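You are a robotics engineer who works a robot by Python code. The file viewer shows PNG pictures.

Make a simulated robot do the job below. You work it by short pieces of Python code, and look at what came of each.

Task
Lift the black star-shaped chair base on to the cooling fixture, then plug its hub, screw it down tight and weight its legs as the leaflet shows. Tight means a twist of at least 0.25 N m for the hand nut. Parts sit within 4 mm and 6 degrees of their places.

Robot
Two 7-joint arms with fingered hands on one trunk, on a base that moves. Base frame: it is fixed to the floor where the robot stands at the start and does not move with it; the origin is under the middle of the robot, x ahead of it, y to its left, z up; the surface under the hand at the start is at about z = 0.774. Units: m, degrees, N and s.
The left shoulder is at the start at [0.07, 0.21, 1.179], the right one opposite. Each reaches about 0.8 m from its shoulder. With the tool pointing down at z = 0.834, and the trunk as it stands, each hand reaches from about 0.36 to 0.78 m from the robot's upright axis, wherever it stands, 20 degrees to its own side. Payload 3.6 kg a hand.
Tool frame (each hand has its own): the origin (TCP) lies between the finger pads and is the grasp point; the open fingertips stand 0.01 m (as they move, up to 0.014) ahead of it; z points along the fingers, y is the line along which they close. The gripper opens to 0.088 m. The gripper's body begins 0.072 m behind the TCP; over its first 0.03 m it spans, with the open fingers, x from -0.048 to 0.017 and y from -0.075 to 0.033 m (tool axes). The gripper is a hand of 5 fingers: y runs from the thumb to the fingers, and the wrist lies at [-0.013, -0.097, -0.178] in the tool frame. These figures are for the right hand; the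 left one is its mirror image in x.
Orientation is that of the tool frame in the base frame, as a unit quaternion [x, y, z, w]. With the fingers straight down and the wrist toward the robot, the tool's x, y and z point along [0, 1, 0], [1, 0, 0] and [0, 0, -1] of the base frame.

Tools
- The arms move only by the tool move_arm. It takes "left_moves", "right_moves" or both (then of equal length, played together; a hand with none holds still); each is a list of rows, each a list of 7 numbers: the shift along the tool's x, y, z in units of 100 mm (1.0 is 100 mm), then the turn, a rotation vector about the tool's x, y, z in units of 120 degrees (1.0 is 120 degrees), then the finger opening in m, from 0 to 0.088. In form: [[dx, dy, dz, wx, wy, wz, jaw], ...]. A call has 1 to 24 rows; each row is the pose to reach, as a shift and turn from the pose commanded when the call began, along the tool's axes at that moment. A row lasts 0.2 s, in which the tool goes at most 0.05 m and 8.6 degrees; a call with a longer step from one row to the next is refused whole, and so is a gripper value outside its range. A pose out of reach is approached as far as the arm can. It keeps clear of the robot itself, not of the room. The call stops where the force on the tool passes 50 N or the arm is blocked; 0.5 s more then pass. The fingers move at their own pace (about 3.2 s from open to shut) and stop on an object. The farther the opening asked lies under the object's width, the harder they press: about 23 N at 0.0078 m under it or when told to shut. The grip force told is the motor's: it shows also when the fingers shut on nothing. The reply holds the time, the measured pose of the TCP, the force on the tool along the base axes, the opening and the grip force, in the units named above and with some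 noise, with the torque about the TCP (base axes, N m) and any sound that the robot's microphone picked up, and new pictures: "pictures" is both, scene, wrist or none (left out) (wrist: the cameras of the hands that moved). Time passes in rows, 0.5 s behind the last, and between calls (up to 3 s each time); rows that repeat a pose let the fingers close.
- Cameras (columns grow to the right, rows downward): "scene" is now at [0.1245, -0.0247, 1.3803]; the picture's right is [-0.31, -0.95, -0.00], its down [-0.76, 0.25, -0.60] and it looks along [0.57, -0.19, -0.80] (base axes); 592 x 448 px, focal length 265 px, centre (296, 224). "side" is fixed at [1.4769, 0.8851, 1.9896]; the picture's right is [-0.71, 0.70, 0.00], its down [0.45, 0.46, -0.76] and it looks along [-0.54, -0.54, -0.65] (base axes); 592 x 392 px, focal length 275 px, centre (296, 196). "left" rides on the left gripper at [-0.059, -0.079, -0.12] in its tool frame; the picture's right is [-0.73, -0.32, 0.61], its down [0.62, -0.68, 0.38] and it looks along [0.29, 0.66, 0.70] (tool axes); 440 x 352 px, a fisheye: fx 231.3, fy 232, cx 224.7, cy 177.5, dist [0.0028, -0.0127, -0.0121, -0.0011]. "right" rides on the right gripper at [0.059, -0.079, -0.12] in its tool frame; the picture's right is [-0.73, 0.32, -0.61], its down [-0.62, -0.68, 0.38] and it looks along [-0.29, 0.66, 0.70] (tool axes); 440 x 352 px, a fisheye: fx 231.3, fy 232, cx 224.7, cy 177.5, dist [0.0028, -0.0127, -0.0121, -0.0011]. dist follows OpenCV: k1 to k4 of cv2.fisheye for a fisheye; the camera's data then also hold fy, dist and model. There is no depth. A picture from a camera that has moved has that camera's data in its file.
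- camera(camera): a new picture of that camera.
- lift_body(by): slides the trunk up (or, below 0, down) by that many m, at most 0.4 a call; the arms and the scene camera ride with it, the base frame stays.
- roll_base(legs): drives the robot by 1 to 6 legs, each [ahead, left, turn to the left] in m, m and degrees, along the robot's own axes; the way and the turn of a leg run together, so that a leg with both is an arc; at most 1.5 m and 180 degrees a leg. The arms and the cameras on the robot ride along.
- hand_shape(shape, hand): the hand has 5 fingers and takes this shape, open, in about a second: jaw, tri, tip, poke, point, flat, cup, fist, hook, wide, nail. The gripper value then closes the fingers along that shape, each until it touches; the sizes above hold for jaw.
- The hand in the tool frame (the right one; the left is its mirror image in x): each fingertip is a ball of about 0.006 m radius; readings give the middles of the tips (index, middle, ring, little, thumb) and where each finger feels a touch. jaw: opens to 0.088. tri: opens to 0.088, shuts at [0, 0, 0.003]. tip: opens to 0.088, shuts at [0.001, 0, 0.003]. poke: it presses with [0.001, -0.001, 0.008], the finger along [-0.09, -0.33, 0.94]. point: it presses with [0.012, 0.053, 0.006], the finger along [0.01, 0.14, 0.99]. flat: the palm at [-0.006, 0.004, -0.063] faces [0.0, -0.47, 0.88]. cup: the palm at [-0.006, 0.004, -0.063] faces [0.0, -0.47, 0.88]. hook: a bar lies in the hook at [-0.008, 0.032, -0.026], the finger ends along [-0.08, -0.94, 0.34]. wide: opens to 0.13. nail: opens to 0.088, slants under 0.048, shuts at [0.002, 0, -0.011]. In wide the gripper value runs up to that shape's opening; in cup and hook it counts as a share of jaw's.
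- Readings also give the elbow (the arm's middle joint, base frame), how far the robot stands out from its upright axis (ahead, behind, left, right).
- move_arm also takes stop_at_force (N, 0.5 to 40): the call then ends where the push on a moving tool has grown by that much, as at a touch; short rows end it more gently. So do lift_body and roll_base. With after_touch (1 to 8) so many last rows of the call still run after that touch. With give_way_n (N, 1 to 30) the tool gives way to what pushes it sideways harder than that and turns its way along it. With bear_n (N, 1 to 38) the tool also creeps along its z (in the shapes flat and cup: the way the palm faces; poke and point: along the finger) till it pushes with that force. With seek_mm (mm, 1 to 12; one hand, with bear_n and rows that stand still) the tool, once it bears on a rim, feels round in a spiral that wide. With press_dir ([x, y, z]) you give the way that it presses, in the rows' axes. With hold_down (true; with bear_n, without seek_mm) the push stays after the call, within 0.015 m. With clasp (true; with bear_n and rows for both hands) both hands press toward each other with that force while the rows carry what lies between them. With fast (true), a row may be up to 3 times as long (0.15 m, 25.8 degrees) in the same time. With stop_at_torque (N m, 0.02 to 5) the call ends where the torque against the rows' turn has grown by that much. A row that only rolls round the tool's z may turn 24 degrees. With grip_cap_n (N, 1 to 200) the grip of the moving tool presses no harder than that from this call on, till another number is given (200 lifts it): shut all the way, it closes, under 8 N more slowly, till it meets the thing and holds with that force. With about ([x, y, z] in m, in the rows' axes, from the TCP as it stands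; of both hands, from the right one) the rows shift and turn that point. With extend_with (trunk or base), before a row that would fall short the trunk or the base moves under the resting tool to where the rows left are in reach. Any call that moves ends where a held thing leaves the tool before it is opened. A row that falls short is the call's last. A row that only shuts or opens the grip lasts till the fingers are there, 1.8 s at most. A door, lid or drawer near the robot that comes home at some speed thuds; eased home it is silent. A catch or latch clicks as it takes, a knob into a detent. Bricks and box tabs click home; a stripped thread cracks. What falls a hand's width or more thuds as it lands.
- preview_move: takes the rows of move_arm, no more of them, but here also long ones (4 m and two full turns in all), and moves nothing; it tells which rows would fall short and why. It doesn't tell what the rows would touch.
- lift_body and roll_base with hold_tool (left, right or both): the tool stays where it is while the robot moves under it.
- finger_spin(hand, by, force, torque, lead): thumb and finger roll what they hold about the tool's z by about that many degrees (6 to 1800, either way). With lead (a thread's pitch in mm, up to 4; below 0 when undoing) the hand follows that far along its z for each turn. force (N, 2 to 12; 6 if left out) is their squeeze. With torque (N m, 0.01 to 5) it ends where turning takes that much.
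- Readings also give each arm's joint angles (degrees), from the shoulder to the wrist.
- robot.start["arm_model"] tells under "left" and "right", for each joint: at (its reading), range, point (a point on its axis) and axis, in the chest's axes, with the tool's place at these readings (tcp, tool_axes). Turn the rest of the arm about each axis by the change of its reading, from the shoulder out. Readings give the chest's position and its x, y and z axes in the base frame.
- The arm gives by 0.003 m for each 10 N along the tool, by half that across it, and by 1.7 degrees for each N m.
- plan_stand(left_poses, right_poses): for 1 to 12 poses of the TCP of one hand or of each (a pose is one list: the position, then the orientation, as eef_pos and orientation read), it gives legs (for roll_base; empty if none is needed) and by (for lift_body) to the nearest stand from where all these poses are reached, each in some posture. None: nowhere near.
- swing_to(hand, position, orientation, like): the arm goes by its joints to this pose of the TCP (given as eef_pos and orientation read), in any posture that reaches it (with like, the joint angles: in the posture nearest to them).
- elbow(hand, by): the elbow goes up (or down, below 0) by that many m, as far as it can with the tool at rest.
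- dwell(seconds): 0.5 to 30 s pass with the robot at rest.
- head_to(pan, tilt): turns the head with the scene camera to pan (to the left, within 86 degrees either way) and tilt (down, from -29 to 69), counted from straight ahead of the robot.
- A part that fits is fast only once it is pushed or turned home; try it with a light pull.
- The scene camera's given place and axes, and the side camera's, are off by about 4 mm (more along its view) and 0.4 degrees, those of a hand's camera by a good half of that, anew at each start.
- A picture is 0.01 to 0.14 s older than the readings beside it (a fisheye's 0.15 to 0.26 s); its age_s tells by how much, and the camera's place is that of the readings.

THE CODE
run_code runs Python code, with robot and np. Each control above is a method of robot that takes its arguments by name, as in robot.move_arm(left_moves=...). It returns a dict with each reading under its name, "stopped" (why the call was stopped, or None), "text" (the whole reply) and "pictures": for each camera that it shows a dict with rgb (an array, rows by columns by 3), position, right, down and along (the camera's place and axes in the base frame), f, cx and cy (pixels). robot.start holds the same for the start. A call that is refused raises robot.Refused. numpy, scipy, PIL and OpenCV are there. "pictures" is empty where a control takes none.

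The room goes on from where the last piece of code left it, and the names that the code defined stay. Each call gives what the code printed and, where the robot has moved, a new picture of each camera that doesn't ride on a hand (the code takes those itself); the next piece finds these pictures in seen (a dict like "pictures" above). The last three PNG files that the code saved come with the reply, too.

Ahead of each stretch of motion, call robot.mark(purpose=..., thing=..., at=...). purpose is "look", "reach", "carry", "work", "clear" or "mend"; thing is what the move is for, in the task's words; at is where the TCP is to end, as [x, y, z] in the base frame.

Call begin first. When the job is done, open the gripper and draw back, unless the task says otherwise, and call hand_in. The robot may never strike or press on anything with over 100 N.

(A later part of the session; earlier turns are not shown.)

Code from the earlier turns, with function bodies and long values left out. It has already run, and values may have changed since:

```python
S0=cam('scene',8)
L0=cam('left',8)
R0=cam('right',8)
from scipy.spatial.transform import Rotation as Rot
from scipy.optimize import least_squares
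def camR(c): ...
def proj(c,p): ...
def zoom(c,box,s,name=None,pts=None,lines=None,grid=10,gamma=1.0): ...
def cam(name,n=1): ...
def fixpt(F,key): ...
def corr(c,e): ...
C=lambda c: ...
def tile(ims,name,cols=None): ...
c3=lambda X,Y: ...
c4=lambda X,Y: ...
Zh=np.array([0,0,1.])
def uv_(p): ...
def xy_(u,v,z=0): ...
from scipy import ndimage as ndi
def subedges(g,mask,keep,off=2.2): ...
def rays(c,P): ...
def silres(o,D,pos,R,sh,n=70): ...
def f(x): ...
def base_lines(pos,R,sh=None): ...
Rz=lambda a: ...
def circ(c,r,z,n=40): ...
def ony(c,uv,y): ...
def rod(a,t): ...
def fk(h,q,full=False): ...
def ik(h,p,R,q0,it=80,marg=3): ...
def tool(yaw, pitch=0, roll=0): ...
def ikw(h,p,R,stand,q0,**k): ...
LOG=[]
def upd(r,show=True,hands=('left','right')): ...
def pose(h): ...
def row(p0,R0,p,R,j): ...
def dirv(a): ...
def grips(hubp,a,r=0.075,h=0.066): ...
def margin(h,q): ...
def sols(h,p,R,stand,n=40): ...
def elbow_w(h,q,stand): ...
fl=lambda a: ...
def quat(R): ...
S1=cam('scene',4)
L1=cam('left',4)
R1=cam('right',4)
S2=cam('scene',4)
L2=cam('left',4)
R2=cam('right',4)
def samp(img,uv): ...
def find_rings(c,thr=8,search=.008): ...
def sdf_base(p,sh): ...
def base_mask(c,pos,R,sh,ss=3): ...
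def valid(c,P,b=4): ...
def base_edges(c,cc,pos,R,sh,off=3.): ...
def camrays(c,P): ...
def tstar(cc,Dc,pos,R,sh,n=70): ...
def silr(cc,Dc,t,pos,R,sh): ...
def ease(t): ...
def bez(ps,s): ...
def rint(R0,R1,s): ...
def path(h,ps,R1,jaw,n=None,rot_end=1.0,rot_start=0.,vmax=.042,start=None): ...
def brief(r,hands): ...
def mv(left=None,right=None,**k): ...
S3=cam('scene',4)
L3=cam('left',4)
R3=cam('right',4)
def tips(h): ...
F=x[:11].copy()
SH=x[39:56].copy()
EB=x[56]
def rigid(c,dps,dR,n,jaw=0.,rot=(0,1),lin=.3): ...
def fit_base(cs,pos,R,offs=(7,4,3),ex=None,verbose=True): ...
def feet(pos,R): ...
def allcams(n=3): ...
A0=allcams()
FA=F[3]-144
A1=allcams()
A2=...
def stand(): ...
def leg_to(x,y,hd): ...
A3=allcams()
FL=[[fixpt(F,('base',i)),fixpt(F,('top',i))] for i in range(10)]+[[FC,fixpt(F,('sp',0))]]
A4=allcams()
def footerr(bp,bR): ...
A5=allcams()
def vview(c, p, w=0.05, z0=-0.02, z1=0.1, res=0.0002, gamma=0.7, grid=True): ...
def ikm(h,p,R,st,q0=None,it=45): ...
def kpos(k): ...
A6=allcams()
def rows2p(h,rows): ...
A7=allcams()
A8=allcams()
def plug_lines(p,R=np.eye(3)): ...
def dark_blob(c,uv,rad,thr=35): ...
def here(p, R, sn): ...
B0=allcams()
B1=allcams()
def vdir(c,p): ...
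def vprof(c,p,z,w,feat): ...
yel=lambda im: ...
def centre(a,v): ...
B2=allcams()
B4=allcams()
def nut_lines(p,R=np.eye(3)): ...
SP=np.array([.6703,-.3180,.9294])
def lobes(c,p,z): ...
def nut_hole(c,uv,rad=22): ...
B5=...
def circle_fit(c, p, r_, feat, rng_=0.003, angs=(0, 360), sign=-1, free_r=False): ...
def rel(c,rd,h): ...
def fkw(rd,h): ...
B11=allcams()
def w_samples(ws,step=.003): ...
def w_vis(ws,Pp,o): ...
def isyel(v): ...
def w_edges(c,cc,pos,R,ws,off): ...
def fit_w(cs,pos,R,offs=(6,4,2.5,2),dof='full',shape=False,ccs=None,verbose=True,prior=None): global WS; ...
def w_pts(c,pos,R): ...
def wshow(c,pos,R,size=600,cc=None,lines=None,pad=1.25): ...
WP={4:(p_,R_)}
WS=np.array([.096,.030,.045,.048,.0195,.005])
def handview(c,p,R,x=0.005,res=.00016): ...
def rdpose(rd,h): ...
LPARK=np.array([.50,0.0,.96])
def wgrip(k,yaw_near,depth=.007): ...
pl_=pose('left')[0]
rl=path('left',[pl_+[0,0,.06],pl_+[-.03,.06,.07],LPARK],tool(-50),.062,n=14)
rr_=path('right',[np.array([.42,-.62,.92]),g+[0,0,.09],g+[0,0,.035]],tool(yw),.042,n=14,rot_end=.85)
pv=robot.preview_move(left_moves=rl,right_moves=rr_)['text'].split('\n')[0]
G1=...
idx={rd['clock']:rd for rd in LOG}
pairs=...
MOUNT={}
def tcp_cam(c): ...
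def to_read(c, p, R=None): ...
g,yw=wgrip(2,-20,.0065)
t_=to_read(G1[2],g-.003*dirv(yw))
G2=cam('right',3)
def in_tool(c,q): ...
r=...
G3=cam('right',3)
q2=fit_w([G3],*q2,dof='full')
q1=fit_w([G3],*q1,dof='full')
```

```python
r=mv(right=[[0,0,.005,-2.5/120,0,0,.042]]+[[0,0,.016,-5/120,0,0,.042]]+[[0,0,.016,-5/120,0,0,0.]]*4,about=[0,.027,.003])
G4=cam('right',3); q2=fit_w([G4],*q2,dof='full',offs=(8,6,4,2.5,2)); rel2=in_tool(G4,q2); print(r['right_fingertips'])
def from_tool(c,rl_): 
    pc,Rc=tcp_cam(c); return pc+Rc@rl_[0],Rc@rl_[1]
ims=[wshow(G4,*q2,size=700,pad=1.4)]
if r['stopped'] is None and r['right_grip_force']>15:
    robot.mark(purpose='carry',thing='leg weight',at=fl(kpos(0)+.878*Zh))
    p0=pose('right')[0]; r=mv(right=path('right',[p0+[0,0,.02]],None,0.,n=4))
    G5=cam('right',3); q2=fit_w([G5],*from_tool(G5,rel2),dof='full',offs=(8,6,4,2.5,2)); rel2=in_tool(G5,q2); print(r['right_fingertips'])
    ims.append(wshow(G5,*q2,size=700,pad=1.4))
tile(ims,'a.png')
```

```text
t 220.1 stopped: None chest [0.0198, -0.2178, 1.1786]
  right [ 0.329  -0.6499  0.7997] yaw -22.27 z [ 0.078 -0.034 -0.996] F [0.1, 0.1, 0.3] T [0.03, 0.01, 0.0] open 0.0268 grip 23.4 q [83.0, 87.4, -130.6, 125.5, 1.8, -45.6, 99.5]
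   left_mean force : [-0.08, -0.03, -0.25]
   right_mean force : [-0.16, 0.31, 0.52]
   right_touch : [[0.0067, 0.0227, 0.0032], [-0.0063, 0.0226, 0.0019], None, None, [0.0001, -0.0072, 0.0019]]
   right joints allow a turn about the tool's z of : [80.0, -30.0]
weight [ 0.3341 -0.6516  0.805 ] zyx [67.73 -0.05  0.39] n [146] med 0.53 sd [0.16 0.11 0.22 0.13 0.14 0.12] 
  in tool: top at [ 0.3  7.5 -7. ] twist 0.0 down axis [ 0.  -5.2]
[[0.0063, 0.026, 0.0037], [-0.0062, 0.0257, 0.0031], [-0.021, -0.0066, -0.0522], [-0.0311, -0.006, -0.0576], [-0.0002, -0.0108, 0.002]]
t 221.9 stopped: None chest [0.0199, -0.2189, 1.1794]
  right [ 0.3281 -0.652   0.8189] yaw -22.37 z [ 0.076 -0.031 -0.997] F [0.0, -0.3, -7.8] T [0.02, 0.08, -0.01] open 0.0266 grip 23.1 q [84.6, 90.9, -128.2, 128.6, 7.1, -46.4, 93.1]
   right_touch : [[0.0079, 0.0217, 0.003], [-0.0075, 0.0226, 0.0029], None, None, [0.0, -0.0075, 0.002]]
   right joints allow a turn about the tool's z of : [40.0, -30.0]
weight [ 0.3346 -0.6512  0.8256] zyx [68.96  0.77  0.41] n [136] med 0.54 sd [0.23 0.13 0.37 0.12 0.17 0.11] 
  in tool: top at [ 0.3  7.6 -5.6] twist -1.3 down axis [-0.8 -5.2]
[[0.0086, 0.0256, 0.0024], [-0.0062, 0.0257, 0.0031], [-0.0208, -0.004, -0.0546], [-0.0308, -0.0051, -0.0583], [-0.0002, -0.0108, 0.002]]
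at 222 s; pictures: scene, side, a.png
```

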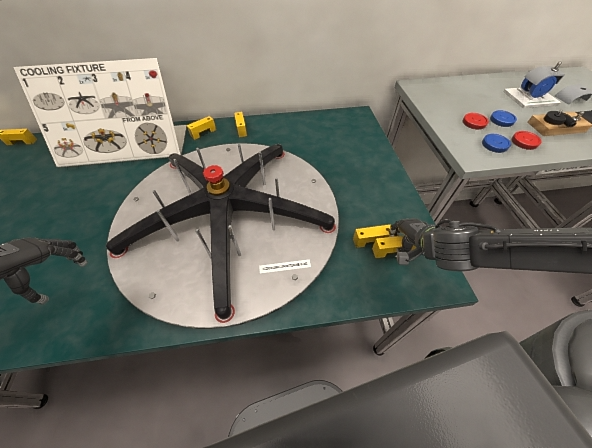

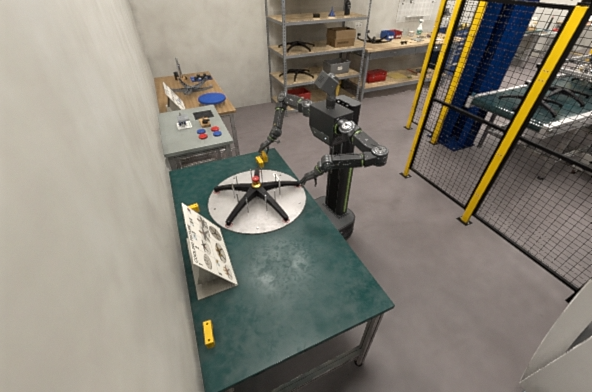

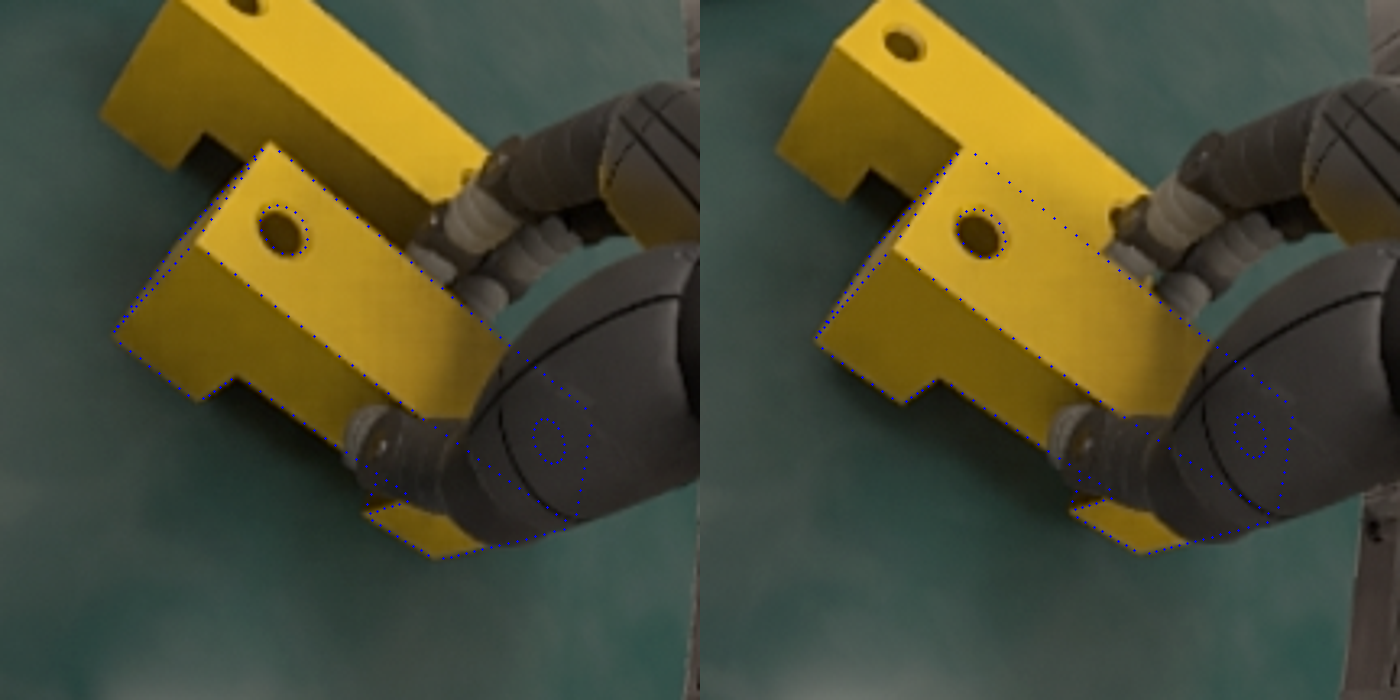

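```python
F[0],F[1]=SP[0],SP[1]; FC=np.array([F[0],F[1],.7742])
ZROD=F[2]+F[7]
def kpos(k): return np.array([F[0],F[1],0])+F[5]*dirv(F[3]+72*k)
def rod_obs(c,cc,srch=.004):
    im=c['rgb'].astype(float); out=[]
    for i in range(10):
        b=fixpt(F,('base',i)); n=b-cc['position']; n[2]=0; hd=np.linalg.norm(n); n/=hd; t=np.cross(n,Zh)
        if hd<.03: continue
        for z in np.arange(.012,.12,.009):
            p=b+z*Zh; dd=p-cc['position']; dist=np.linalg.norm(dd); px=dist/cc['f']
            if dd@cc['along']<.3*dist or not valid(c,proj(cc,p)[None],8)[0] or px>.0035: continue
            ss=np.linspace(.006,min(dist,.35),90); q=p-ss[:,None]*dd/dist
            if sdf_base((q-FC)@Rz(FA),SH).min()<.001: continue
            a=np.arange(-.012,.01201,.0001); V=np.mean([np.stack([samp(im[...,j],proj(cc,p+dz*Zh+a[:,None]*t)) for j in range(3)],-1) for dz in(-.003,-.001,.001,.003)],0)
            g=np.abs(np.gradient(ndi.gaussian_filter1d(V.mean(1),max(2,.4*px/.0001))))*px/.0001
            m=int(srch/.0001); j=np.arange(120-m,120+m+1); sc=np.sqrt(g[j-30]*g[j+30]); jb=j[sc.argmax()]
            if sc.max()<6 or abs(jb-120)>=m or isyel(V[jb]) or V[jb].mean()<45: continue
            uv=proj(cc,p+a[jb]*t); tv=proj(cc,p+1e-4*Zh)-proj(cc,p); tv/=np.linalg.norm(tv); out.append((p,uv,np.array([-tv[1],tv[0]]),i,a[jb],px))
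    return out
def locate(c,verbose=True):
    c0=C(c); cc=c0; e=np.zeros(6); SG=np.array([.0012]*3+[.003]*3)
    for it in range(2):
        ro=rod_obs(c,cc,.004 if it==0 else .002); Pp=base_edges(c,cc,FC,Rz(FA),SH,4 if it==0 else 3)[::3]; Dc=camrays(c,Pp); t=tstar(cc,Dc,FC,Rz(FA),SH) if len(Pp) else None
        if ro: P3=np.array([o[0] for o in ro]);UV=np.array([o[1] for o in ro]);N=np.array([o[2] for o in ro]);PX=np.array([o[5] for o in ro])
        def f(y):
            k=corr(c0,y*SG); r=[y]
            if ro: r.append(((proj(k,P3)-UV)*N).sum(1)/np.hypot(.25,.0002/PX))
            if len(Pp): r.append((silr(k,Dc,t,FC,Rz(FA),SH)-EB)/np.hypot(.9,.0018/t*c0['f']))
            return np.concatenate(r)
        r=least_squares(f,e,loss='cauchy',f_scale=3 if it==0 else 1.5); e=r.x; cc=corr(c0,e*SG)
    if verbose: print('  located',c['name'],(e*SG*1000).round(1),'rods',np.bincount([o[3] for o in ro],minlength=10),'edges',len(Pp),'med',np.median(np.abs(r.fun)).round(2))
    return cc
def wtarget(k,z,Rnow):
    Ra=Rz(F[3]+72*k-90); Rb_=Rz(F[3]+72*k+90)
    return kpos(k)+z*Zh,(Ra if Ra[:,0]@Rnow[:,0]>0 else Rb_)
def tool_for(wt,rl_): R=wt[1]@rl_[1].T; return wt[0]-R@rl_[0],R
def align(h,k,rl_,cs=None,name='a.png'):
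    cs=cs or allcams(); ch=cs[1 if h=='left' else 2]; use=[]
    for c in cs[:3]:
        dd=kpos(k)+.92*Zh-c['position']
        if dd@c['along']>.3*np.linalg.norm(dd) and valid(c,proj(C(c),kpos(k)+.92*Zh)[None],10)[0]: use.append(c)
    ccs=[locate(c) for c in use]; j=[c is ch for c in use].index(True)
    q=fit_w([ch],*from_tool(ch,rl_),offs=(8,6,4,2.5,2),verbose=False); rl2=in_tool(ch,q)
    Q=camR(ccs[j])@camR(C(ch)).T; q=(ccs[j]['position']+Q@(q[0]-C(ch)['position']),Q@q[1])
    def herr(q):
        wt=wtarget(k,ZROD,q[1]); return [((q[0]+q[1]@[x_,0,-.045]-(wt[0]+wt[1]@[x_,0,0]))*1000).round(1) for x_ in(-.036,.036)],Rot.from_matrix(q[1]@wt[1].T).as_rotvec(degrees=True).round(1)
    print('hand cam only',herr(q)); qh=q
    q=fit_w(use,*q,offs=(2.5,2),ccs=ccs); print('all cams',herr(q))
    tile([wshow(c,*q,size=600,cc=cc,lines=FLk(k),pad=1.7) for c,cc in zip(use,ccs)],name)
    return q,qh,rl2,cs
def FLk(k): return [[fixpt(F,('base',i)),fixpt(F,('top',i))] for i in(2*k,2*k+1)]
tp,tR=tool_for(wtarget(0,ZROD+.045+.012,q2[1]),rel2); print(tp)
p0=pose('right')[0]
rr_=path('right',[p0+[0,0,.07],p0+[.06,.0,.14],np.array([.48,-.5,.985]),tp+[0,-.03,.03],tp],tR,0.,n=17)
print(rows2p('right',rr_))
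pv=robot.preview_move(right_moves=rr_)['text'].split('\n')[0]; print(pv)
```

```text
[ 0.5228 -0.2637  0.9519]
[[ 0.3288 -0.6519  0.8311]
 [ 0.3324 -0.6511  0.8491]
 [ 0.3411 -0.6472  0.8712]
 [ 0.3556 -0.6371  0.8946]
 [ 0.3745 -0.6188  0.916 ]
 [ 0.3954 -0.593   0.9337]
 [ 0.4165 -0.5613  0.9475]
 [ 0.4365 -0.5257  0.9578]
 [ 0.4549 -0.4878  0.9649]
 [ 0.4714 -0.4492  0.9695]
 [ 0.4855 -0.4114  0.9717]
 [ 0.4974 -0.3756  0.972 ]
 [ 0.5069 -0.343   0.9706]
 [ 0.514  -0.3146  0.9678]
 [ 0.519  -0.2914  0.9636]
 [ 0.5219 -0.2741  0.9582]
 [ 0.5228 -0.2637  0.9519]]
every row is in reach
at 222 s; pictures: scene, side
```

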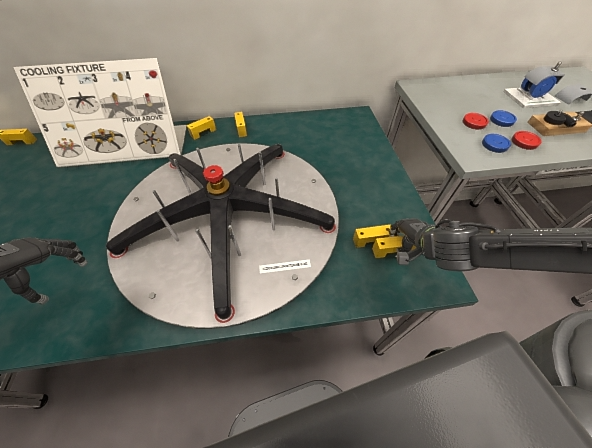

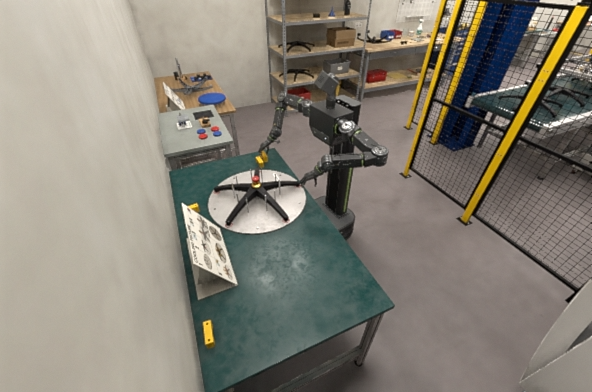

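```python
r=mv(right=rr_)
q,qh,rel2,H1=align('right',0,rel2)
```

```text
t 226.6 stopped: None chest [0.0221, -0.2159, 1.1777]
  right [ 0.5224 -0.2601  0.9541] yaw -21.01 z [ 0.09  -0.018 -0.996] F [0.6, 1.4, -8.2] T [0.0, 0.03, 0.04] open 0.0254 grip 23.1 q [111.5, 2.4, -121.8, 104.0, 62.5, -72.1, 121.9]
   right_touch : [[0.0082, 0.0229, 0.0035], [-0.007, 0.0217, 0.0033], None, None, [0.0004, -0.0082, 0.0015]]
   right joints allow a turn about the tool's z of : [60.0, -70.0]
  located scene [ 1.5 -0.1  0.4 -0.5 -1.8 -4.3] rods [ 8 10 11  4  8  0  1  0  1  2] edges 155 med 0.33
  located left [ 1.3  0.6 -0.5 -0.7  1.   0.6] rods [8 3 3 0 5 1 4 9 3 9] edges 155 med 0.33
  located right [ 0.8  1.6  2.1  1.6 -2.   0.1] rods [11  4  0  0  0  2  4 10  3 11] edges 202 med 0.22
  in tool: top at [ 0.3  6.8 -5.9] twist -0.8 down axis [-1.1 -4.3]
hand cam only ([array([ 0.4,  2.9, 12.6]), array([ 0.5,  2.9, 12.5])], array([-0.5, -0.9, -0.1]))
weight [ 0.5305 -0.2634  0.9566] zyx [69.58  0.47 -0.33] n [125, 178, 149] med 0.77 sd [0.1  0.07 0.14 0.12 0.13 0.09] 
all cams ([array([ 1. ,  2.3, 10.7]), array([ 1.3,  2.2, 10.1])], array([-0.6, -0.1, -0.2]))
at 227 s; pictures: scene, side, a.png
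```

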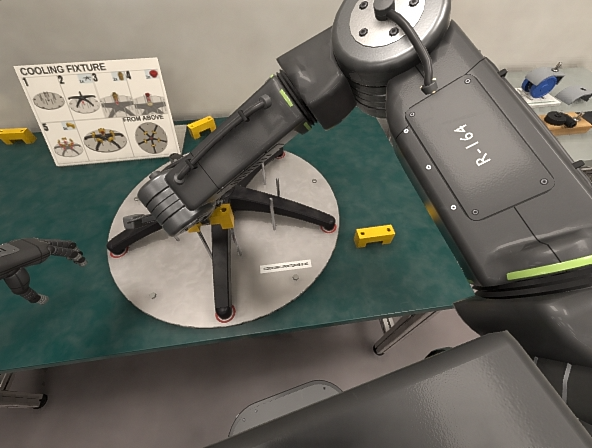

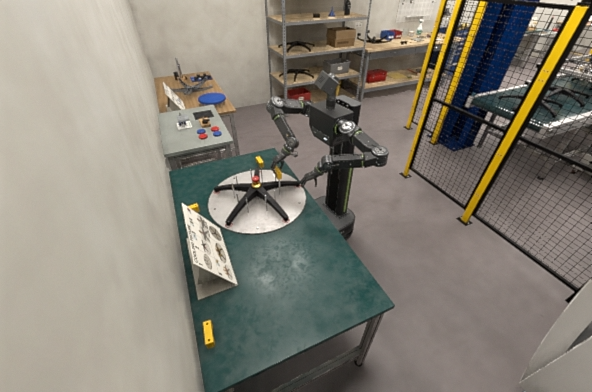

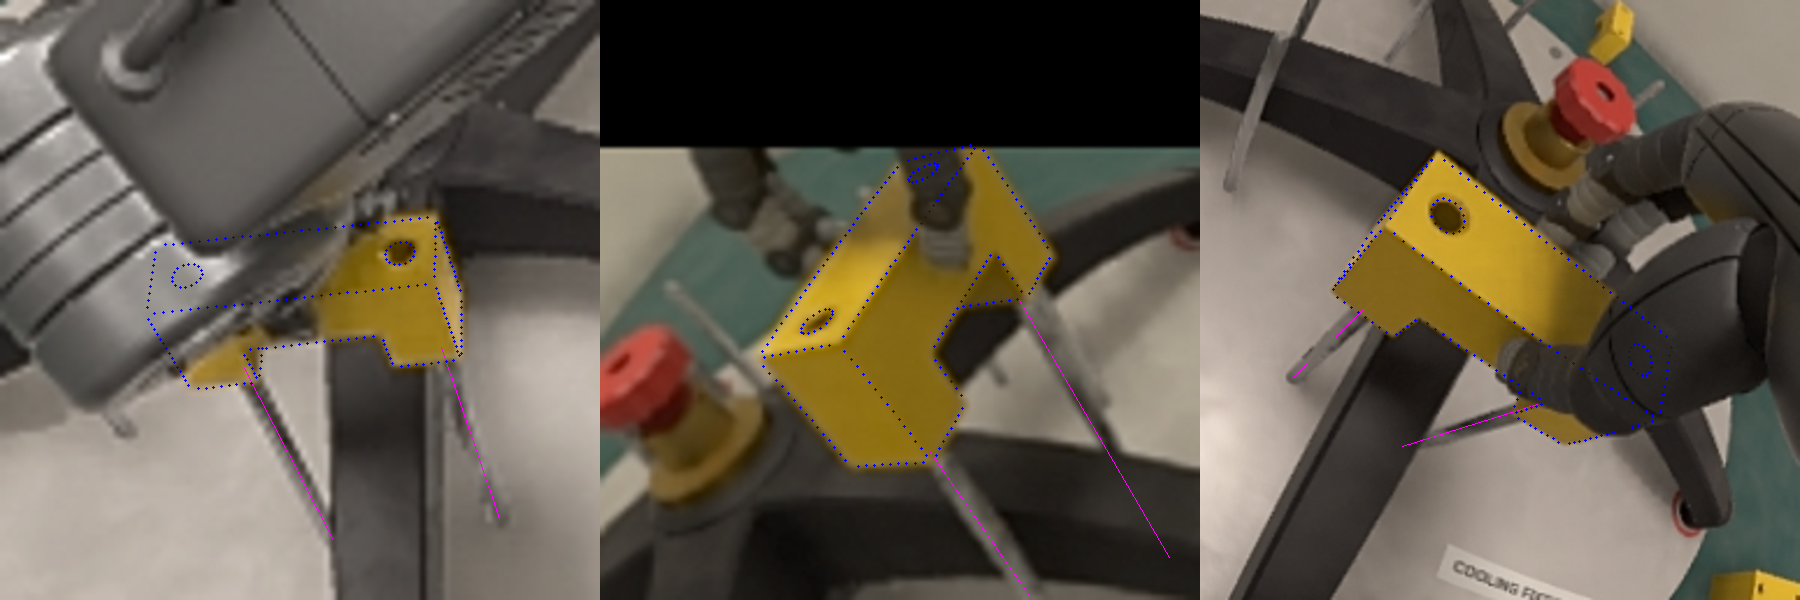

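```python
ZSEAT=.8825
def lower_rows(h,k,q,extra=.006,zs=None):
    p0,R0=pose(h); rows=[]; wt=wtarget(k,q[0][2],q[1]); Q=wt[1]@q[1].T; tot=q[0][2]-ZSEAT+extra
    gap=q[0][2]-.045-ZROD
    zs=zs or [max(gap-.008,.0005),max(gap-.004,.001),gap+.001,gap+.006,gap+.014,gap+.025,gap+.037,gap+.049,tot-.008,tot-.004,tot]
    for z in zs: rows.append(row(p0,R0,wt[0]+Q@(p0-q[0])-z*Zh,Q@R0,0.))
    return rows
def qmean(a,b,w=.5): return (a[0]*(1-w)+b[0]*w,rint(a[1],b[1],w))
r=mv(right=lower_rows('right',0,qmean(q,qh,.35)),stop_at_force=6)
q,qh,rel2,H2=align('right',0,rel2)
```

```text
t 230.6 stopped: stopped in row 11 (right hand): the force on the tool changed by as much as was asked; the commanded pose now lies on the row's line, as far along as the tool got chest [0.0209, -0.2148, 1.1778]
  right [ 0.5205 -0.2636  0.8806] yaw -21.09 z [ 0.084 -0.005 -0.996] F [1.5, 0.0, -5.5] T [0.0, 0.06, 0.04] open 0.0256 grip 23.3 q [102.6, 0.4, -126.8, 100.7, 54.0, -70.1, 127.3]
   right_touch : [[0.0081, 0.0217, 0.0025], [-0.0079, 0.022, 0.0031], None, None, [-0.0007, -0.0076, 0.0023]]
   right joints allow a turn about the tool's z of : [60.0, -170.0]
   stopped in row 11 (right hand) : the force on the tool changed by as much as was asked; the commanded pose now lies on the row's line, as far along as the tool got
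  located scene [ 0.3 -0.2  1.2 -0.3 -0.2 -0.6] rods [ 4  3 10  6  0  6  7 10  3  5] edges 155 med 0.27
  located left [ 0.8  0.2  0.3 -0.2  2.1  0.2] rods [ 2  0  0  0  3  2  3  9  4 11] edges 135 med 0.38
  located right [-1.3  3.1  1.4  2.2 -1.7  7.9] rods [3 0 0 0 0 1 4 7 4 9] edges 185 med 0.24
  in tool: top at [ 0.2  6.8 -6.1] twist -1.4 down axis [-0.7 -4.3]
hand cam only ([array([ -2.8,   0.4, -60.7]), array([ -3.3,   0.6, -59.4])], array([ 0.8, -0.8,  0.4]))
weight [ 0.5267 -0.2664  0.8852] zyx [69.66 -0.06 -1.07] n [92, 175, 132] med 1.62 sd [0.13 0.08 0.16 0.18 0.2  0.16] 
all cams ([array([ -2. ,  -0.6, -61. ]), array([ -1.9,  -0.6, -60.9])], array([-0.3, -1. , -0.1]))
at 231 s; pictures: scene, side, a.png
```

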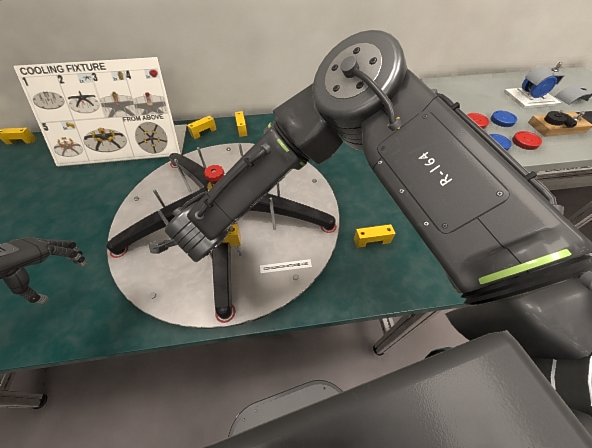

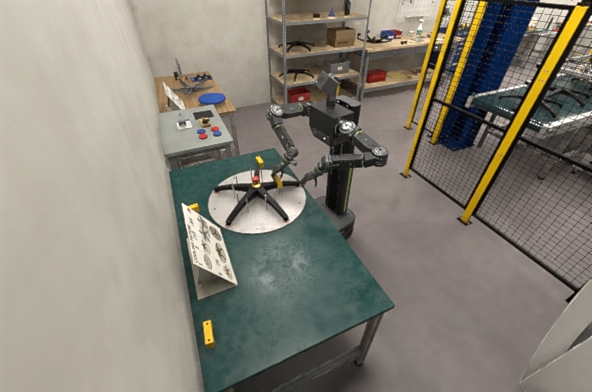

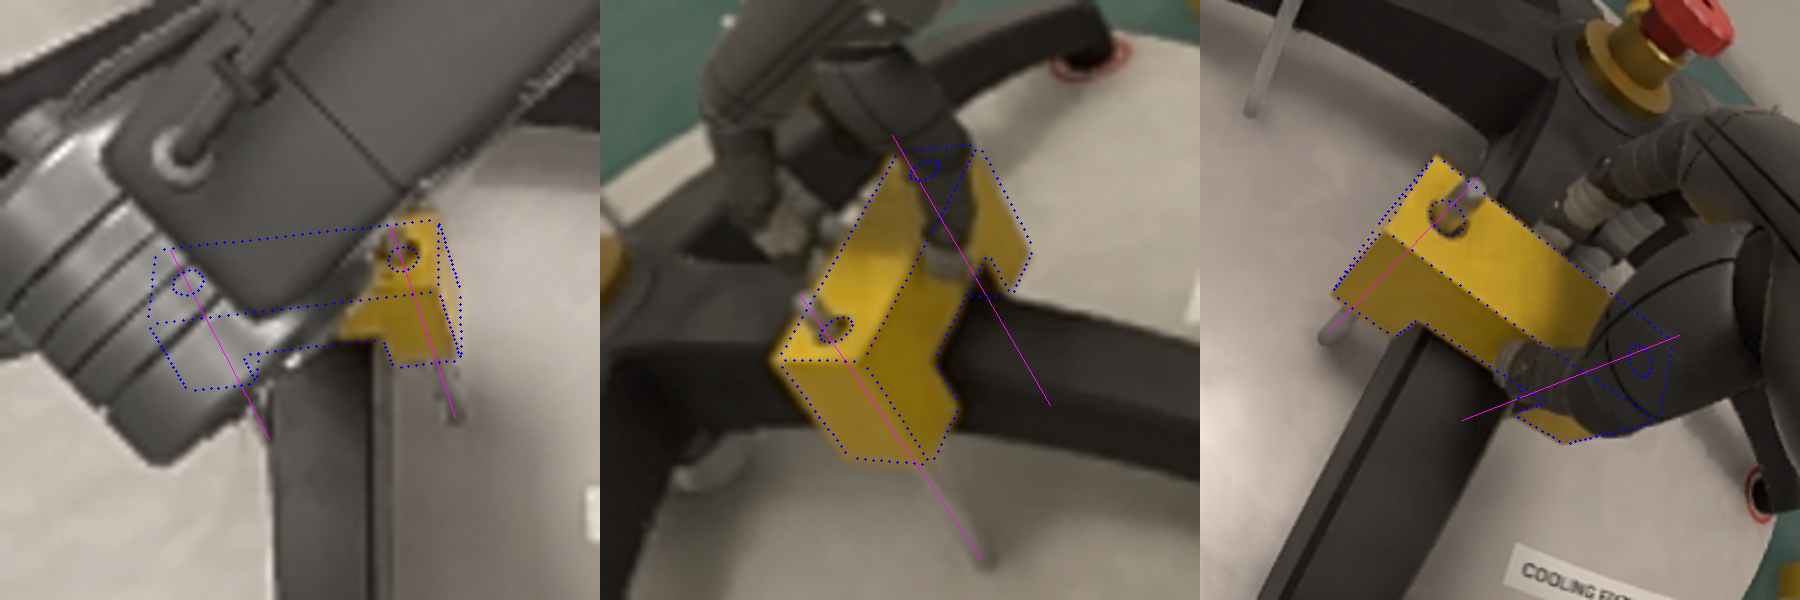

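```python
robot.mark(purpose='clear',thing='leg weight',at=fl(pose('right')[0]+[0,0,.06]))
r=mv(right=[[0,.02,.015,0,0,0,.052]]*2)
g,yw=wgrip(1,-20,.008); print(g,yw)
robot.mark(purpose='reach',thing='leg weight',at=fl(g))
p0=pose('right')[0]
rr_=path('right',[p0+[0,0,.11],p0+[-.01,-.05,.1],np.array([.45,-.58,.95]),g+[0,0,.1],g+[0,0,.035]],tool(yw),.052,n=16,rot_start=.15,rot_end=.9)
print(rows2p('right',rr_)[:8])
pv=robot.preview_move(right_moves=rr_)['text'].split('\n')[0]; print(pv)
if pv.startswith('every') and r['right_opening']>.046:
    r=mv(right=rr_)
    G1=allcams(); q1=fit_w([G1[2]],*WP[1],dof='xyzyaw',offs=(8,6,4,2.5,2)); in_tool(G1[2],q1)
    ccs=[locate(c) for c in G1[:2]]; qs=fit_w(G1[:2],*wtarget(0,.884,np.eye(3)),ccs=ccs,offs=(3,2.5,2)); print(kpos(0))
    tile([wshow(G1[2],*q1,size=600,pad=1.4)]+[wshow(c,*qs,cc=cc,pad=1.7) for c,cc in zip(G1,ccs)],'a.png')
```

```text
t 231.6 stopped: None chest [0.0207, -0.2153, 1.1786]
  right [ 0.5234 -0.265   0.88  ] yaw -21.18 z [ 0.084 -0.006 -0.996] F [0.1, -0.2, 0.1] T [0.0, -0.01, 0.01] open 0.0368 grip 0.1 q [102.3, 0.5, -127.0, 100.3, 53.6, -69.8, 127.1]
   right joints allow a turn about the tool's z of : [60.0, -170.0]
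[ 0.3943 -0.6378  0.7982] -19.16909145902588
[[ 0.5233 -0.2653  0.8926]
 [ 0.5228 -0.2677  0.9116]
 [ 0.5207 -0.2773  0.9347]
 [ 0.5149 -0.3012  0.9527]
 [ 0.5063 -0.3348  0.9603]
 [ 0.496  -0.3727  0.961 ]
 [ 0.4843 -0.4127  0.9575]
 [ 0.4717 -0.4534  0.9508]]
every row is in reach
at 232 s; pictures: scene, side
```

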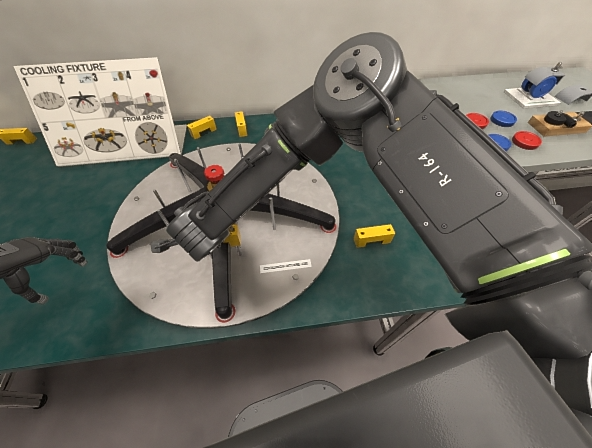

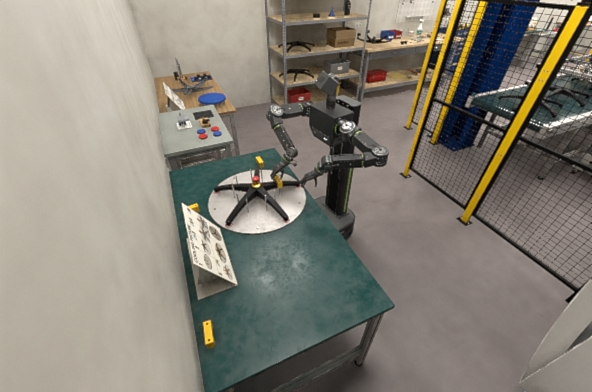

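```python
r=mv(right=rr_)
G1=allcams(); q1=fit_w([G1[2]],*WP[1],dof='xyzyaw',offs=(8,6,4,2.5,2)); in_tool(G1[2],q1)
ccs=[locate(c) for c in G1[:2]]; qs=fit_w(G1[:2],*wtarget(0,.884,np.eye(3)),ccs=ccs,offs=(3,2.5,2)); print(kpos(0))
tile([wshow(G1[2],*q1,size=600,pad=1.4)]+[wshow(c,*qs,cc=cc,pad=1.7) for c,cc in zip(G1,ccs)],'a.png')
```

```text
t 235.9 stopped: None chest [0.0196, -0.2177, 1.1777]
  right [ 0.393  -0.6377  0.8343] yaw -18.96 z [ 0.    -0.007 -1.   ] F [-0.4, 0.3, -0.4] T [-0.03, 0.05, -0.03] open 0.0528 grip 0.1 q [87.5, 79.9, -121.5, 120.9, 27.4, -47.1, 81.2]
   right joints allow a turn about the tool's z of : [110.0, -30.0]
weight [ 0.3929 -0.6342  0.8074] zyx [70.65  0.    0.  ] n [154] med 0.56 sd [0.14 0.09 0.3  0.1 ] 
  in tool: top at [ 2.   0.2 27.2] twist 0.3 down axis [ 0.2 -0.2]
  located scene [ 0.8 -0.4  1.1 -1.  -1.4 -0.2] rods [ 3  4 12  6 11  6  7 12  4 12] edges 216 med 0.23
  located left [ 0.  -0.8  3.6 -1.2  2.4 -0.9] rods [ 2  0  7  4  5  0  5  9  4 11] edges 154 med 0.39
weight [ 0.5295 -0.2663  0.885 ] zyx [69.93 -0.3   0.34] n [216, 203] med 0.58 sd [0.12 0.12 0.15 0.18 0.21 0.14] 
[ 0.5294 -0.2661  0.    ]
at 236 s; pictures: scene, side, a.png
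```

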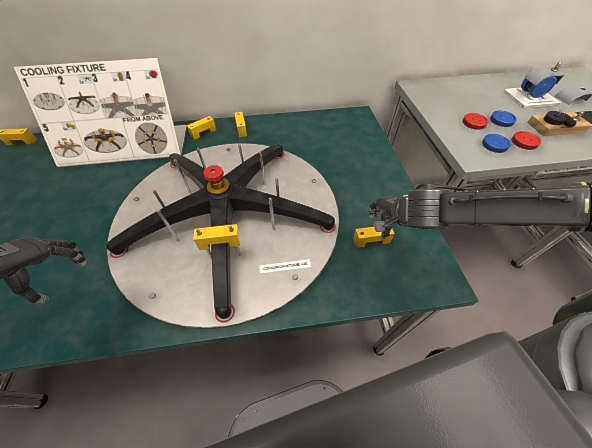

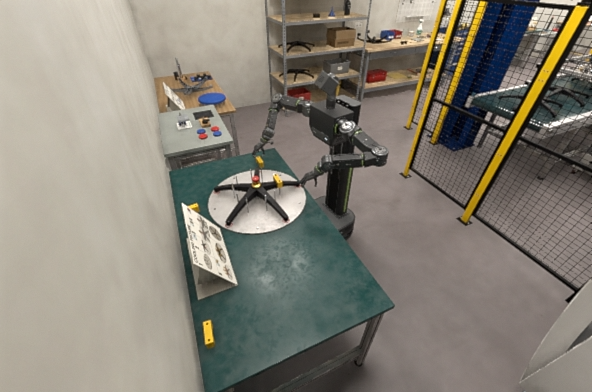

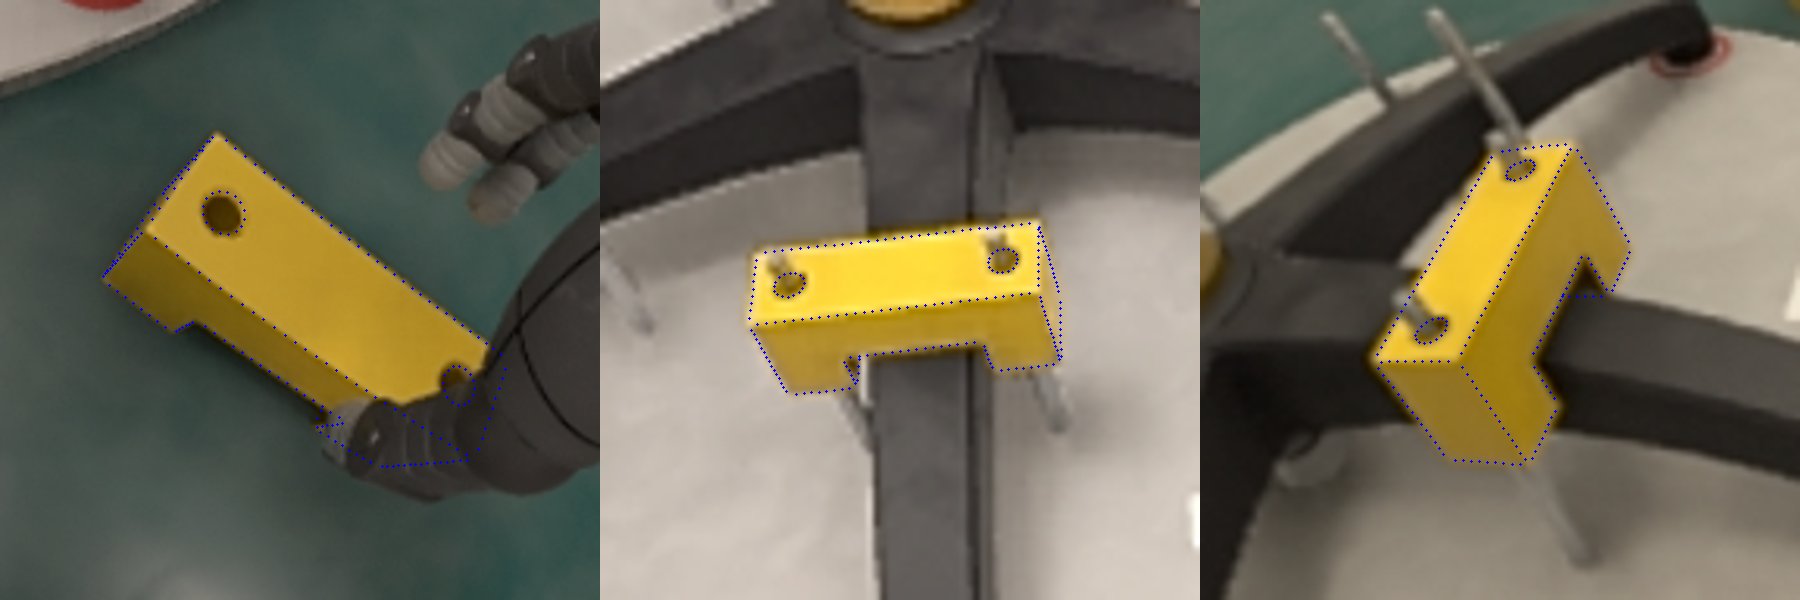

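```python
ZSEAT=.8848
def grasp(h,c,qw,Rg,off=(0,.0015,-.008),jaw=.05,n=4,ap=None):
    t_=to_read(c,qw[0]-Rg@np.array(off)); ap=np.array([0,0,.02]) if ap is None else ap
    r=mv(**{h:path(h,[t_+ap,t_],Rg,jaw,n=n)})
    c2=cam(h,3); q_=fit_w([c2],*qw,dof='xyzyaw'); t,Q=in_tool(c2,q_); ims=[wshow(c2,*q_,pad=1.4)]
    nE=len(w_edges(c2,C(c2),*q_,WS,1.5)[0])
    if r['stopped'] or np.linalg.norm(r[h+'_contact_force'])>3 or np.abs(t-off).max()>.0045 or nE<95:
        print('NOT closing',nE); tile(ims,'g.png'); return None
    d_=(t-off)*10*.8
    r=mv(**{h:[[float(d_[0]),float(d_[1]),float(d_[2]),0,0,0,0.]]*5})
    c3=cam(h,3); q_=fit_w([c3],*q_,offs=(8,6,4,2.5,2)); rl_=in_tool(c3,q_); ims.append(wshow(c3,*q_,pad=1.4)); tile(ims,'g.png')
    return (q_,rl_) if r[h+'_grip_force']>15 and r[h+'_opening']>.018 else None
o=grasp('right',G1[2],q1,tool(-19.3))
if o:
    q1,rel1=o
    robot.mark(purpose='carry',thing='leg weight',at=fl(kpos(1)+.878*Zh))
    tp,tR=tool_for(wtarget(1,ZROD+.045+.012,q1[1]),rel1); p0=pose('right')[0]
    rr_=path('right',[p0+[0,0,.1],p0+[.04,.02,.2],tp+[-.02,-.03,.04],tp],tR,0.,n=17,rot_start=.15,rot_end=.95)
    print(rows2p('right',rr_))
    pv=robot.preview_move(right_moves=rr_)['text'].split('\n')[0]; print(pv)
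    if pv.startswith('every'):
        r=mv(right=rr_); q,qh,rel1,H1=align('right',1,rel1)
```

```text
t 237.1 stopped: None chest [0.0197, -0.2177, 1.1777]
  right [ 0.393  -0.6359  0.7988] yaw -19.47 z [ 0.006  0.002 -1.   ] F [-0.3, -0.5, 0.1] T [0.03, 0.01, -0.01] open 0.0493 grip 0.1 q [81.5, 76.0, -121.6, 116.7, 20.4, -44.5, 89.1]
   right joints allow a turn about the tool's z of : [110.0, -30.0]
weight [ 0.3939 -0.6368  0.805 ] zyx [70.6  0.   0. ] n [130] med 0.47 sd [0.13 0.08 0.22 0.11] 
  in tool: top at [-1.6  0.4 -5.7] twist -0.1 down axis [-0.2 -0.4]
t 238.7 stopped: None chest [0.02, -0.2178, 1.1777]
  right [ 0.3918 -0.6367  0.7969] yaw -19.47 z [ 0.004  0.001 -1.   ] F [0.4, -0.1, -0.3] T [-0.03, 0.0, 0.01] open 0.0267 grip 23.5 q [81.1, 76.1, -121.7, 116.4, 19.9, -44.1, 89.3]
   left_mean force : [0.19, 0.19, 0.18]
   right_mean force : [0.69, -0.64, 0.23]
   right_touch : [[0.0081, 0.0175, 0.0026], [-0.0081, 0.0162, 0.0034], None, None, [-0.0001, -0.0124, 0.0013]]
   right joints allow a turn about the tool's z of : [110.0, -30.0]
weight [ 0.3939 -0.6365  0.8064] zyx [70.65 -0.03  0.35] n [130] med 0.53 sd [0.14 0.1  0.22 0.13 0.12 0.12] 
  in tool: top at [ 0.2  1.3 -9.8] twist -0.2 down axis [-0.2 -0.6]
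[[ 0.3919 -0.6366  0.8059]
 [ 0.3926 -0.6362  0.8194]
 [ 0.3944 -0.635   0.8371]
 [ 0.3983 -0.6323  0.8582]
 [ 0.4051 -0.6268  0.8816]
 [ 0.4157 -0.6176  0.9055]
 [ 0.4303 -0.6039  0.9275]
 [ 0.4481 -0.5862  0.9457]
 [ 0.4678 -0.5657  0.9591]
 [ 0.488  -0.5438  0.9676]
 [ 0.5076 -0.5218  0.9719]
 [ 0.5258 -0.5008  0.9726]
 [ 0.5418 -0.4817  0.9705]
 [ 0.5553 -0.4653  0.9663]
 [ 0.5657 -0.4521  0.9606]
 [ 0.5729 -0.4426  0.9542]
 [ 0.5768 -0.437   0.9484]]
every row is in reach
t 243.4 stopped: None chest [0.0224, -0.2174, 1.1788]
  right [ 0.5779 -0.4404  0.9476] yaw 51.46 z [-0.     0.011 -1.   ] F [0.2, -0.2, -7.1] T [-0.03, -0.02, -0.01] open 0.0225 grip 23.4 q [92.9, 40.4, -104.1, 83.8, 110.5, -43.4, -27.2]
   right_touch : [[0.0074, 0.0166, 0.0029], [-0.0056, 0.0163, 0.003], None, None, [0.0008, -0.0139, 0.0021]]
   right joints allow a turn about the tool's z of : [150.0, -50.0]
  located scene [ 0.2 -0.2  1.6 -1.1 -0.8  0. ] rods [ 3  4 12  3  3  6  7 10  4 12] edges 197 med 0.24
  located right [ 0.1  1.1  1.1  0.5 -1.4 -4.2] rods [ 0  3 10  5  0  0  0  3  3 10] edges 196 med 0.21
  in tool: top at [ 1.2  0.8 -9.5] twist 0.6 down axis [-2.1 -0.3]
hand cam only ([array([ 0.7, -3.3, 10.5]), array([ 1.4, -2.4,  8.5])], array([-0.9, -1.4, -0.9]))
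weight [ 0.5776 -0.4378  0.9549] zyx [141.29   1.33   0.02] n [193, 143] med 1.28 sd [0.12 0.12 0.26 0.16 0.16 0.13] 
all cams ([array([ 0.8, -2.8,  9.6]), array([ 1.2, -2.3,  7.9])], array([-0.8, -1. , -0.5]))
at 243 s; pictures: scene, side, g.png, a.png
```

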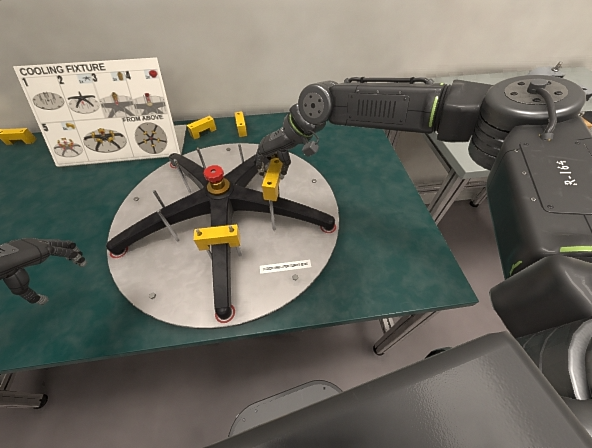

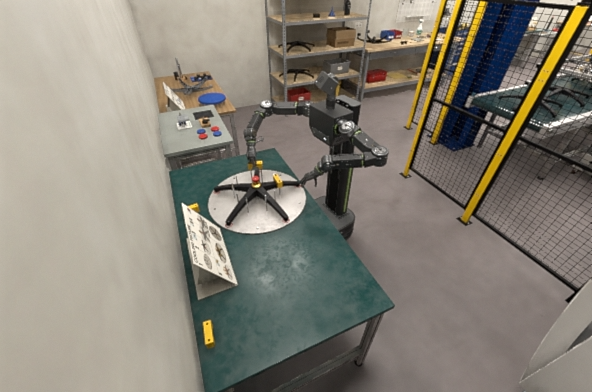

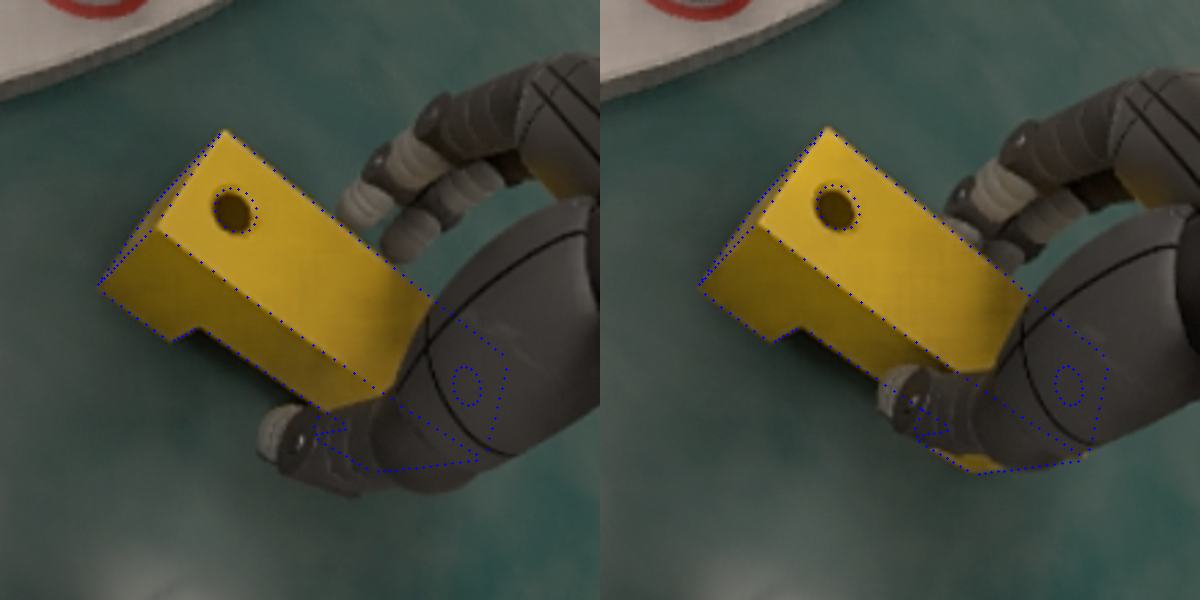

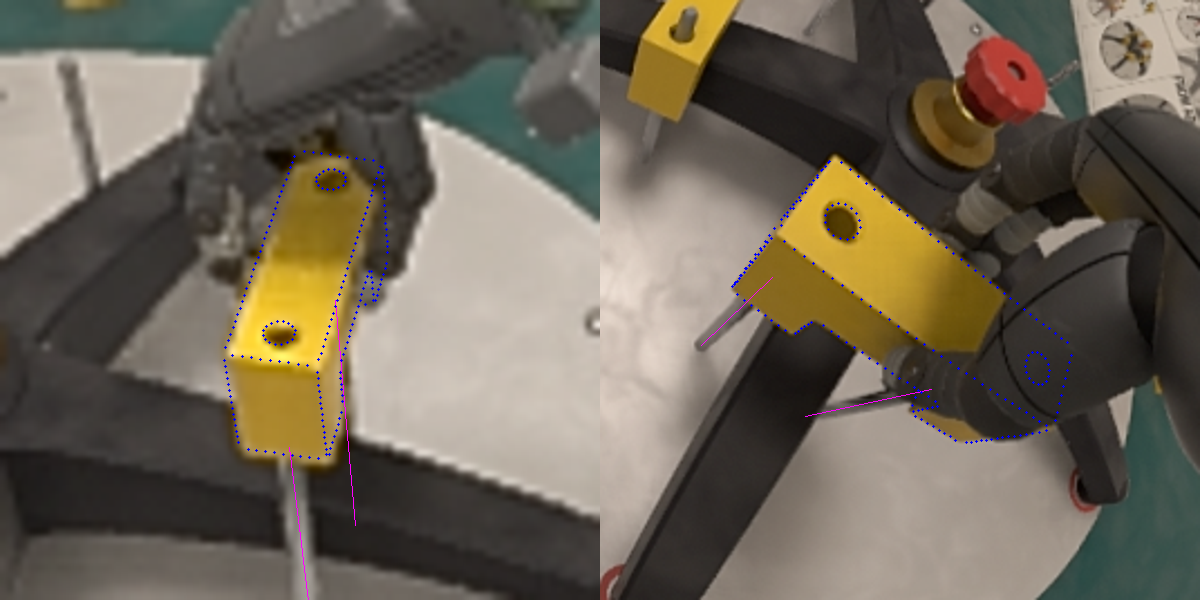

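```python
qq=qmean(q,qh,.5); qq=(qq[0]+[0,-.0003,0],qq[1])
r=mv(right=lower_rows('right',1,qq),stop_at_force=6)
q,qh,rel1,H2=align('right',1,rel1)
```

```text
t 247.4 stopped: stopped in row 11 (right hand): the force on the tool changed by as much as was asked; the commanded pose now lies on the row's line, as far along as the tool got chest [0.0222, -0.2171, 1.1783]
  right [ 0.5787 -0.4371  0.8785] yaw 52.03 z [-0.017  0.031 -0.999] F [0.3, -0.7, -4.1] T [-0.01, 0.03, -0.05] open 0.0225 grip 23.7 q [83.7, 38.0, -102.6, 78.3, 110.7, -39.5, -33.4]
   right_touch : [[0.0077, 0.0172, 0.0026], [-0.0068, 0.0166, 0.0025], None, None, [0.0016, -0.0123, 0.0012]]
   right joints allow a turn about the tool's z of : [10.0, -50.0]
   stopped in row 11 (right hand) : the force on the tool changed by as much as was asked; the commanded pose now lies on the row's line, as far along as the tool got
  located scene [ 0.3 -0.2  0.6 -1.  -0.5  0.5] rods [ 2  2  5  0  8  6  7  8  2 11] edges 201 med 0.23
  located right [-0.3  1.9  1.   3.6 -2.4 -0.6] rods [ 0  4  2  0  0  0  1  1  3 10] edges 188 med 0.28
  in tool: top at [ 0.6  0.9 -9.7] twist -0.3 down axis [-1.4 -0.5]
hand cam only ([array([ -0.5,  -0.2, -60. ]), array([ -1.1,  -0.9, -59.2])], array([0.6, 0.4, 0.8]))
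weight [ 0.5772 -0.4366  0.8859] zyx [142.49  -0.67  -0.11] n [177, 134] med 0.59 sd [0.1  0.09 0.2  0.13 0.13 0.1 ] 
all cams ([array([ -0.3,   0.1, -60.7]), array([ -0.9,  -0.6, -59.9])], array([0.5, 0.5, 0.7]))
at 248 s; pictures: scene, side, a.png
```

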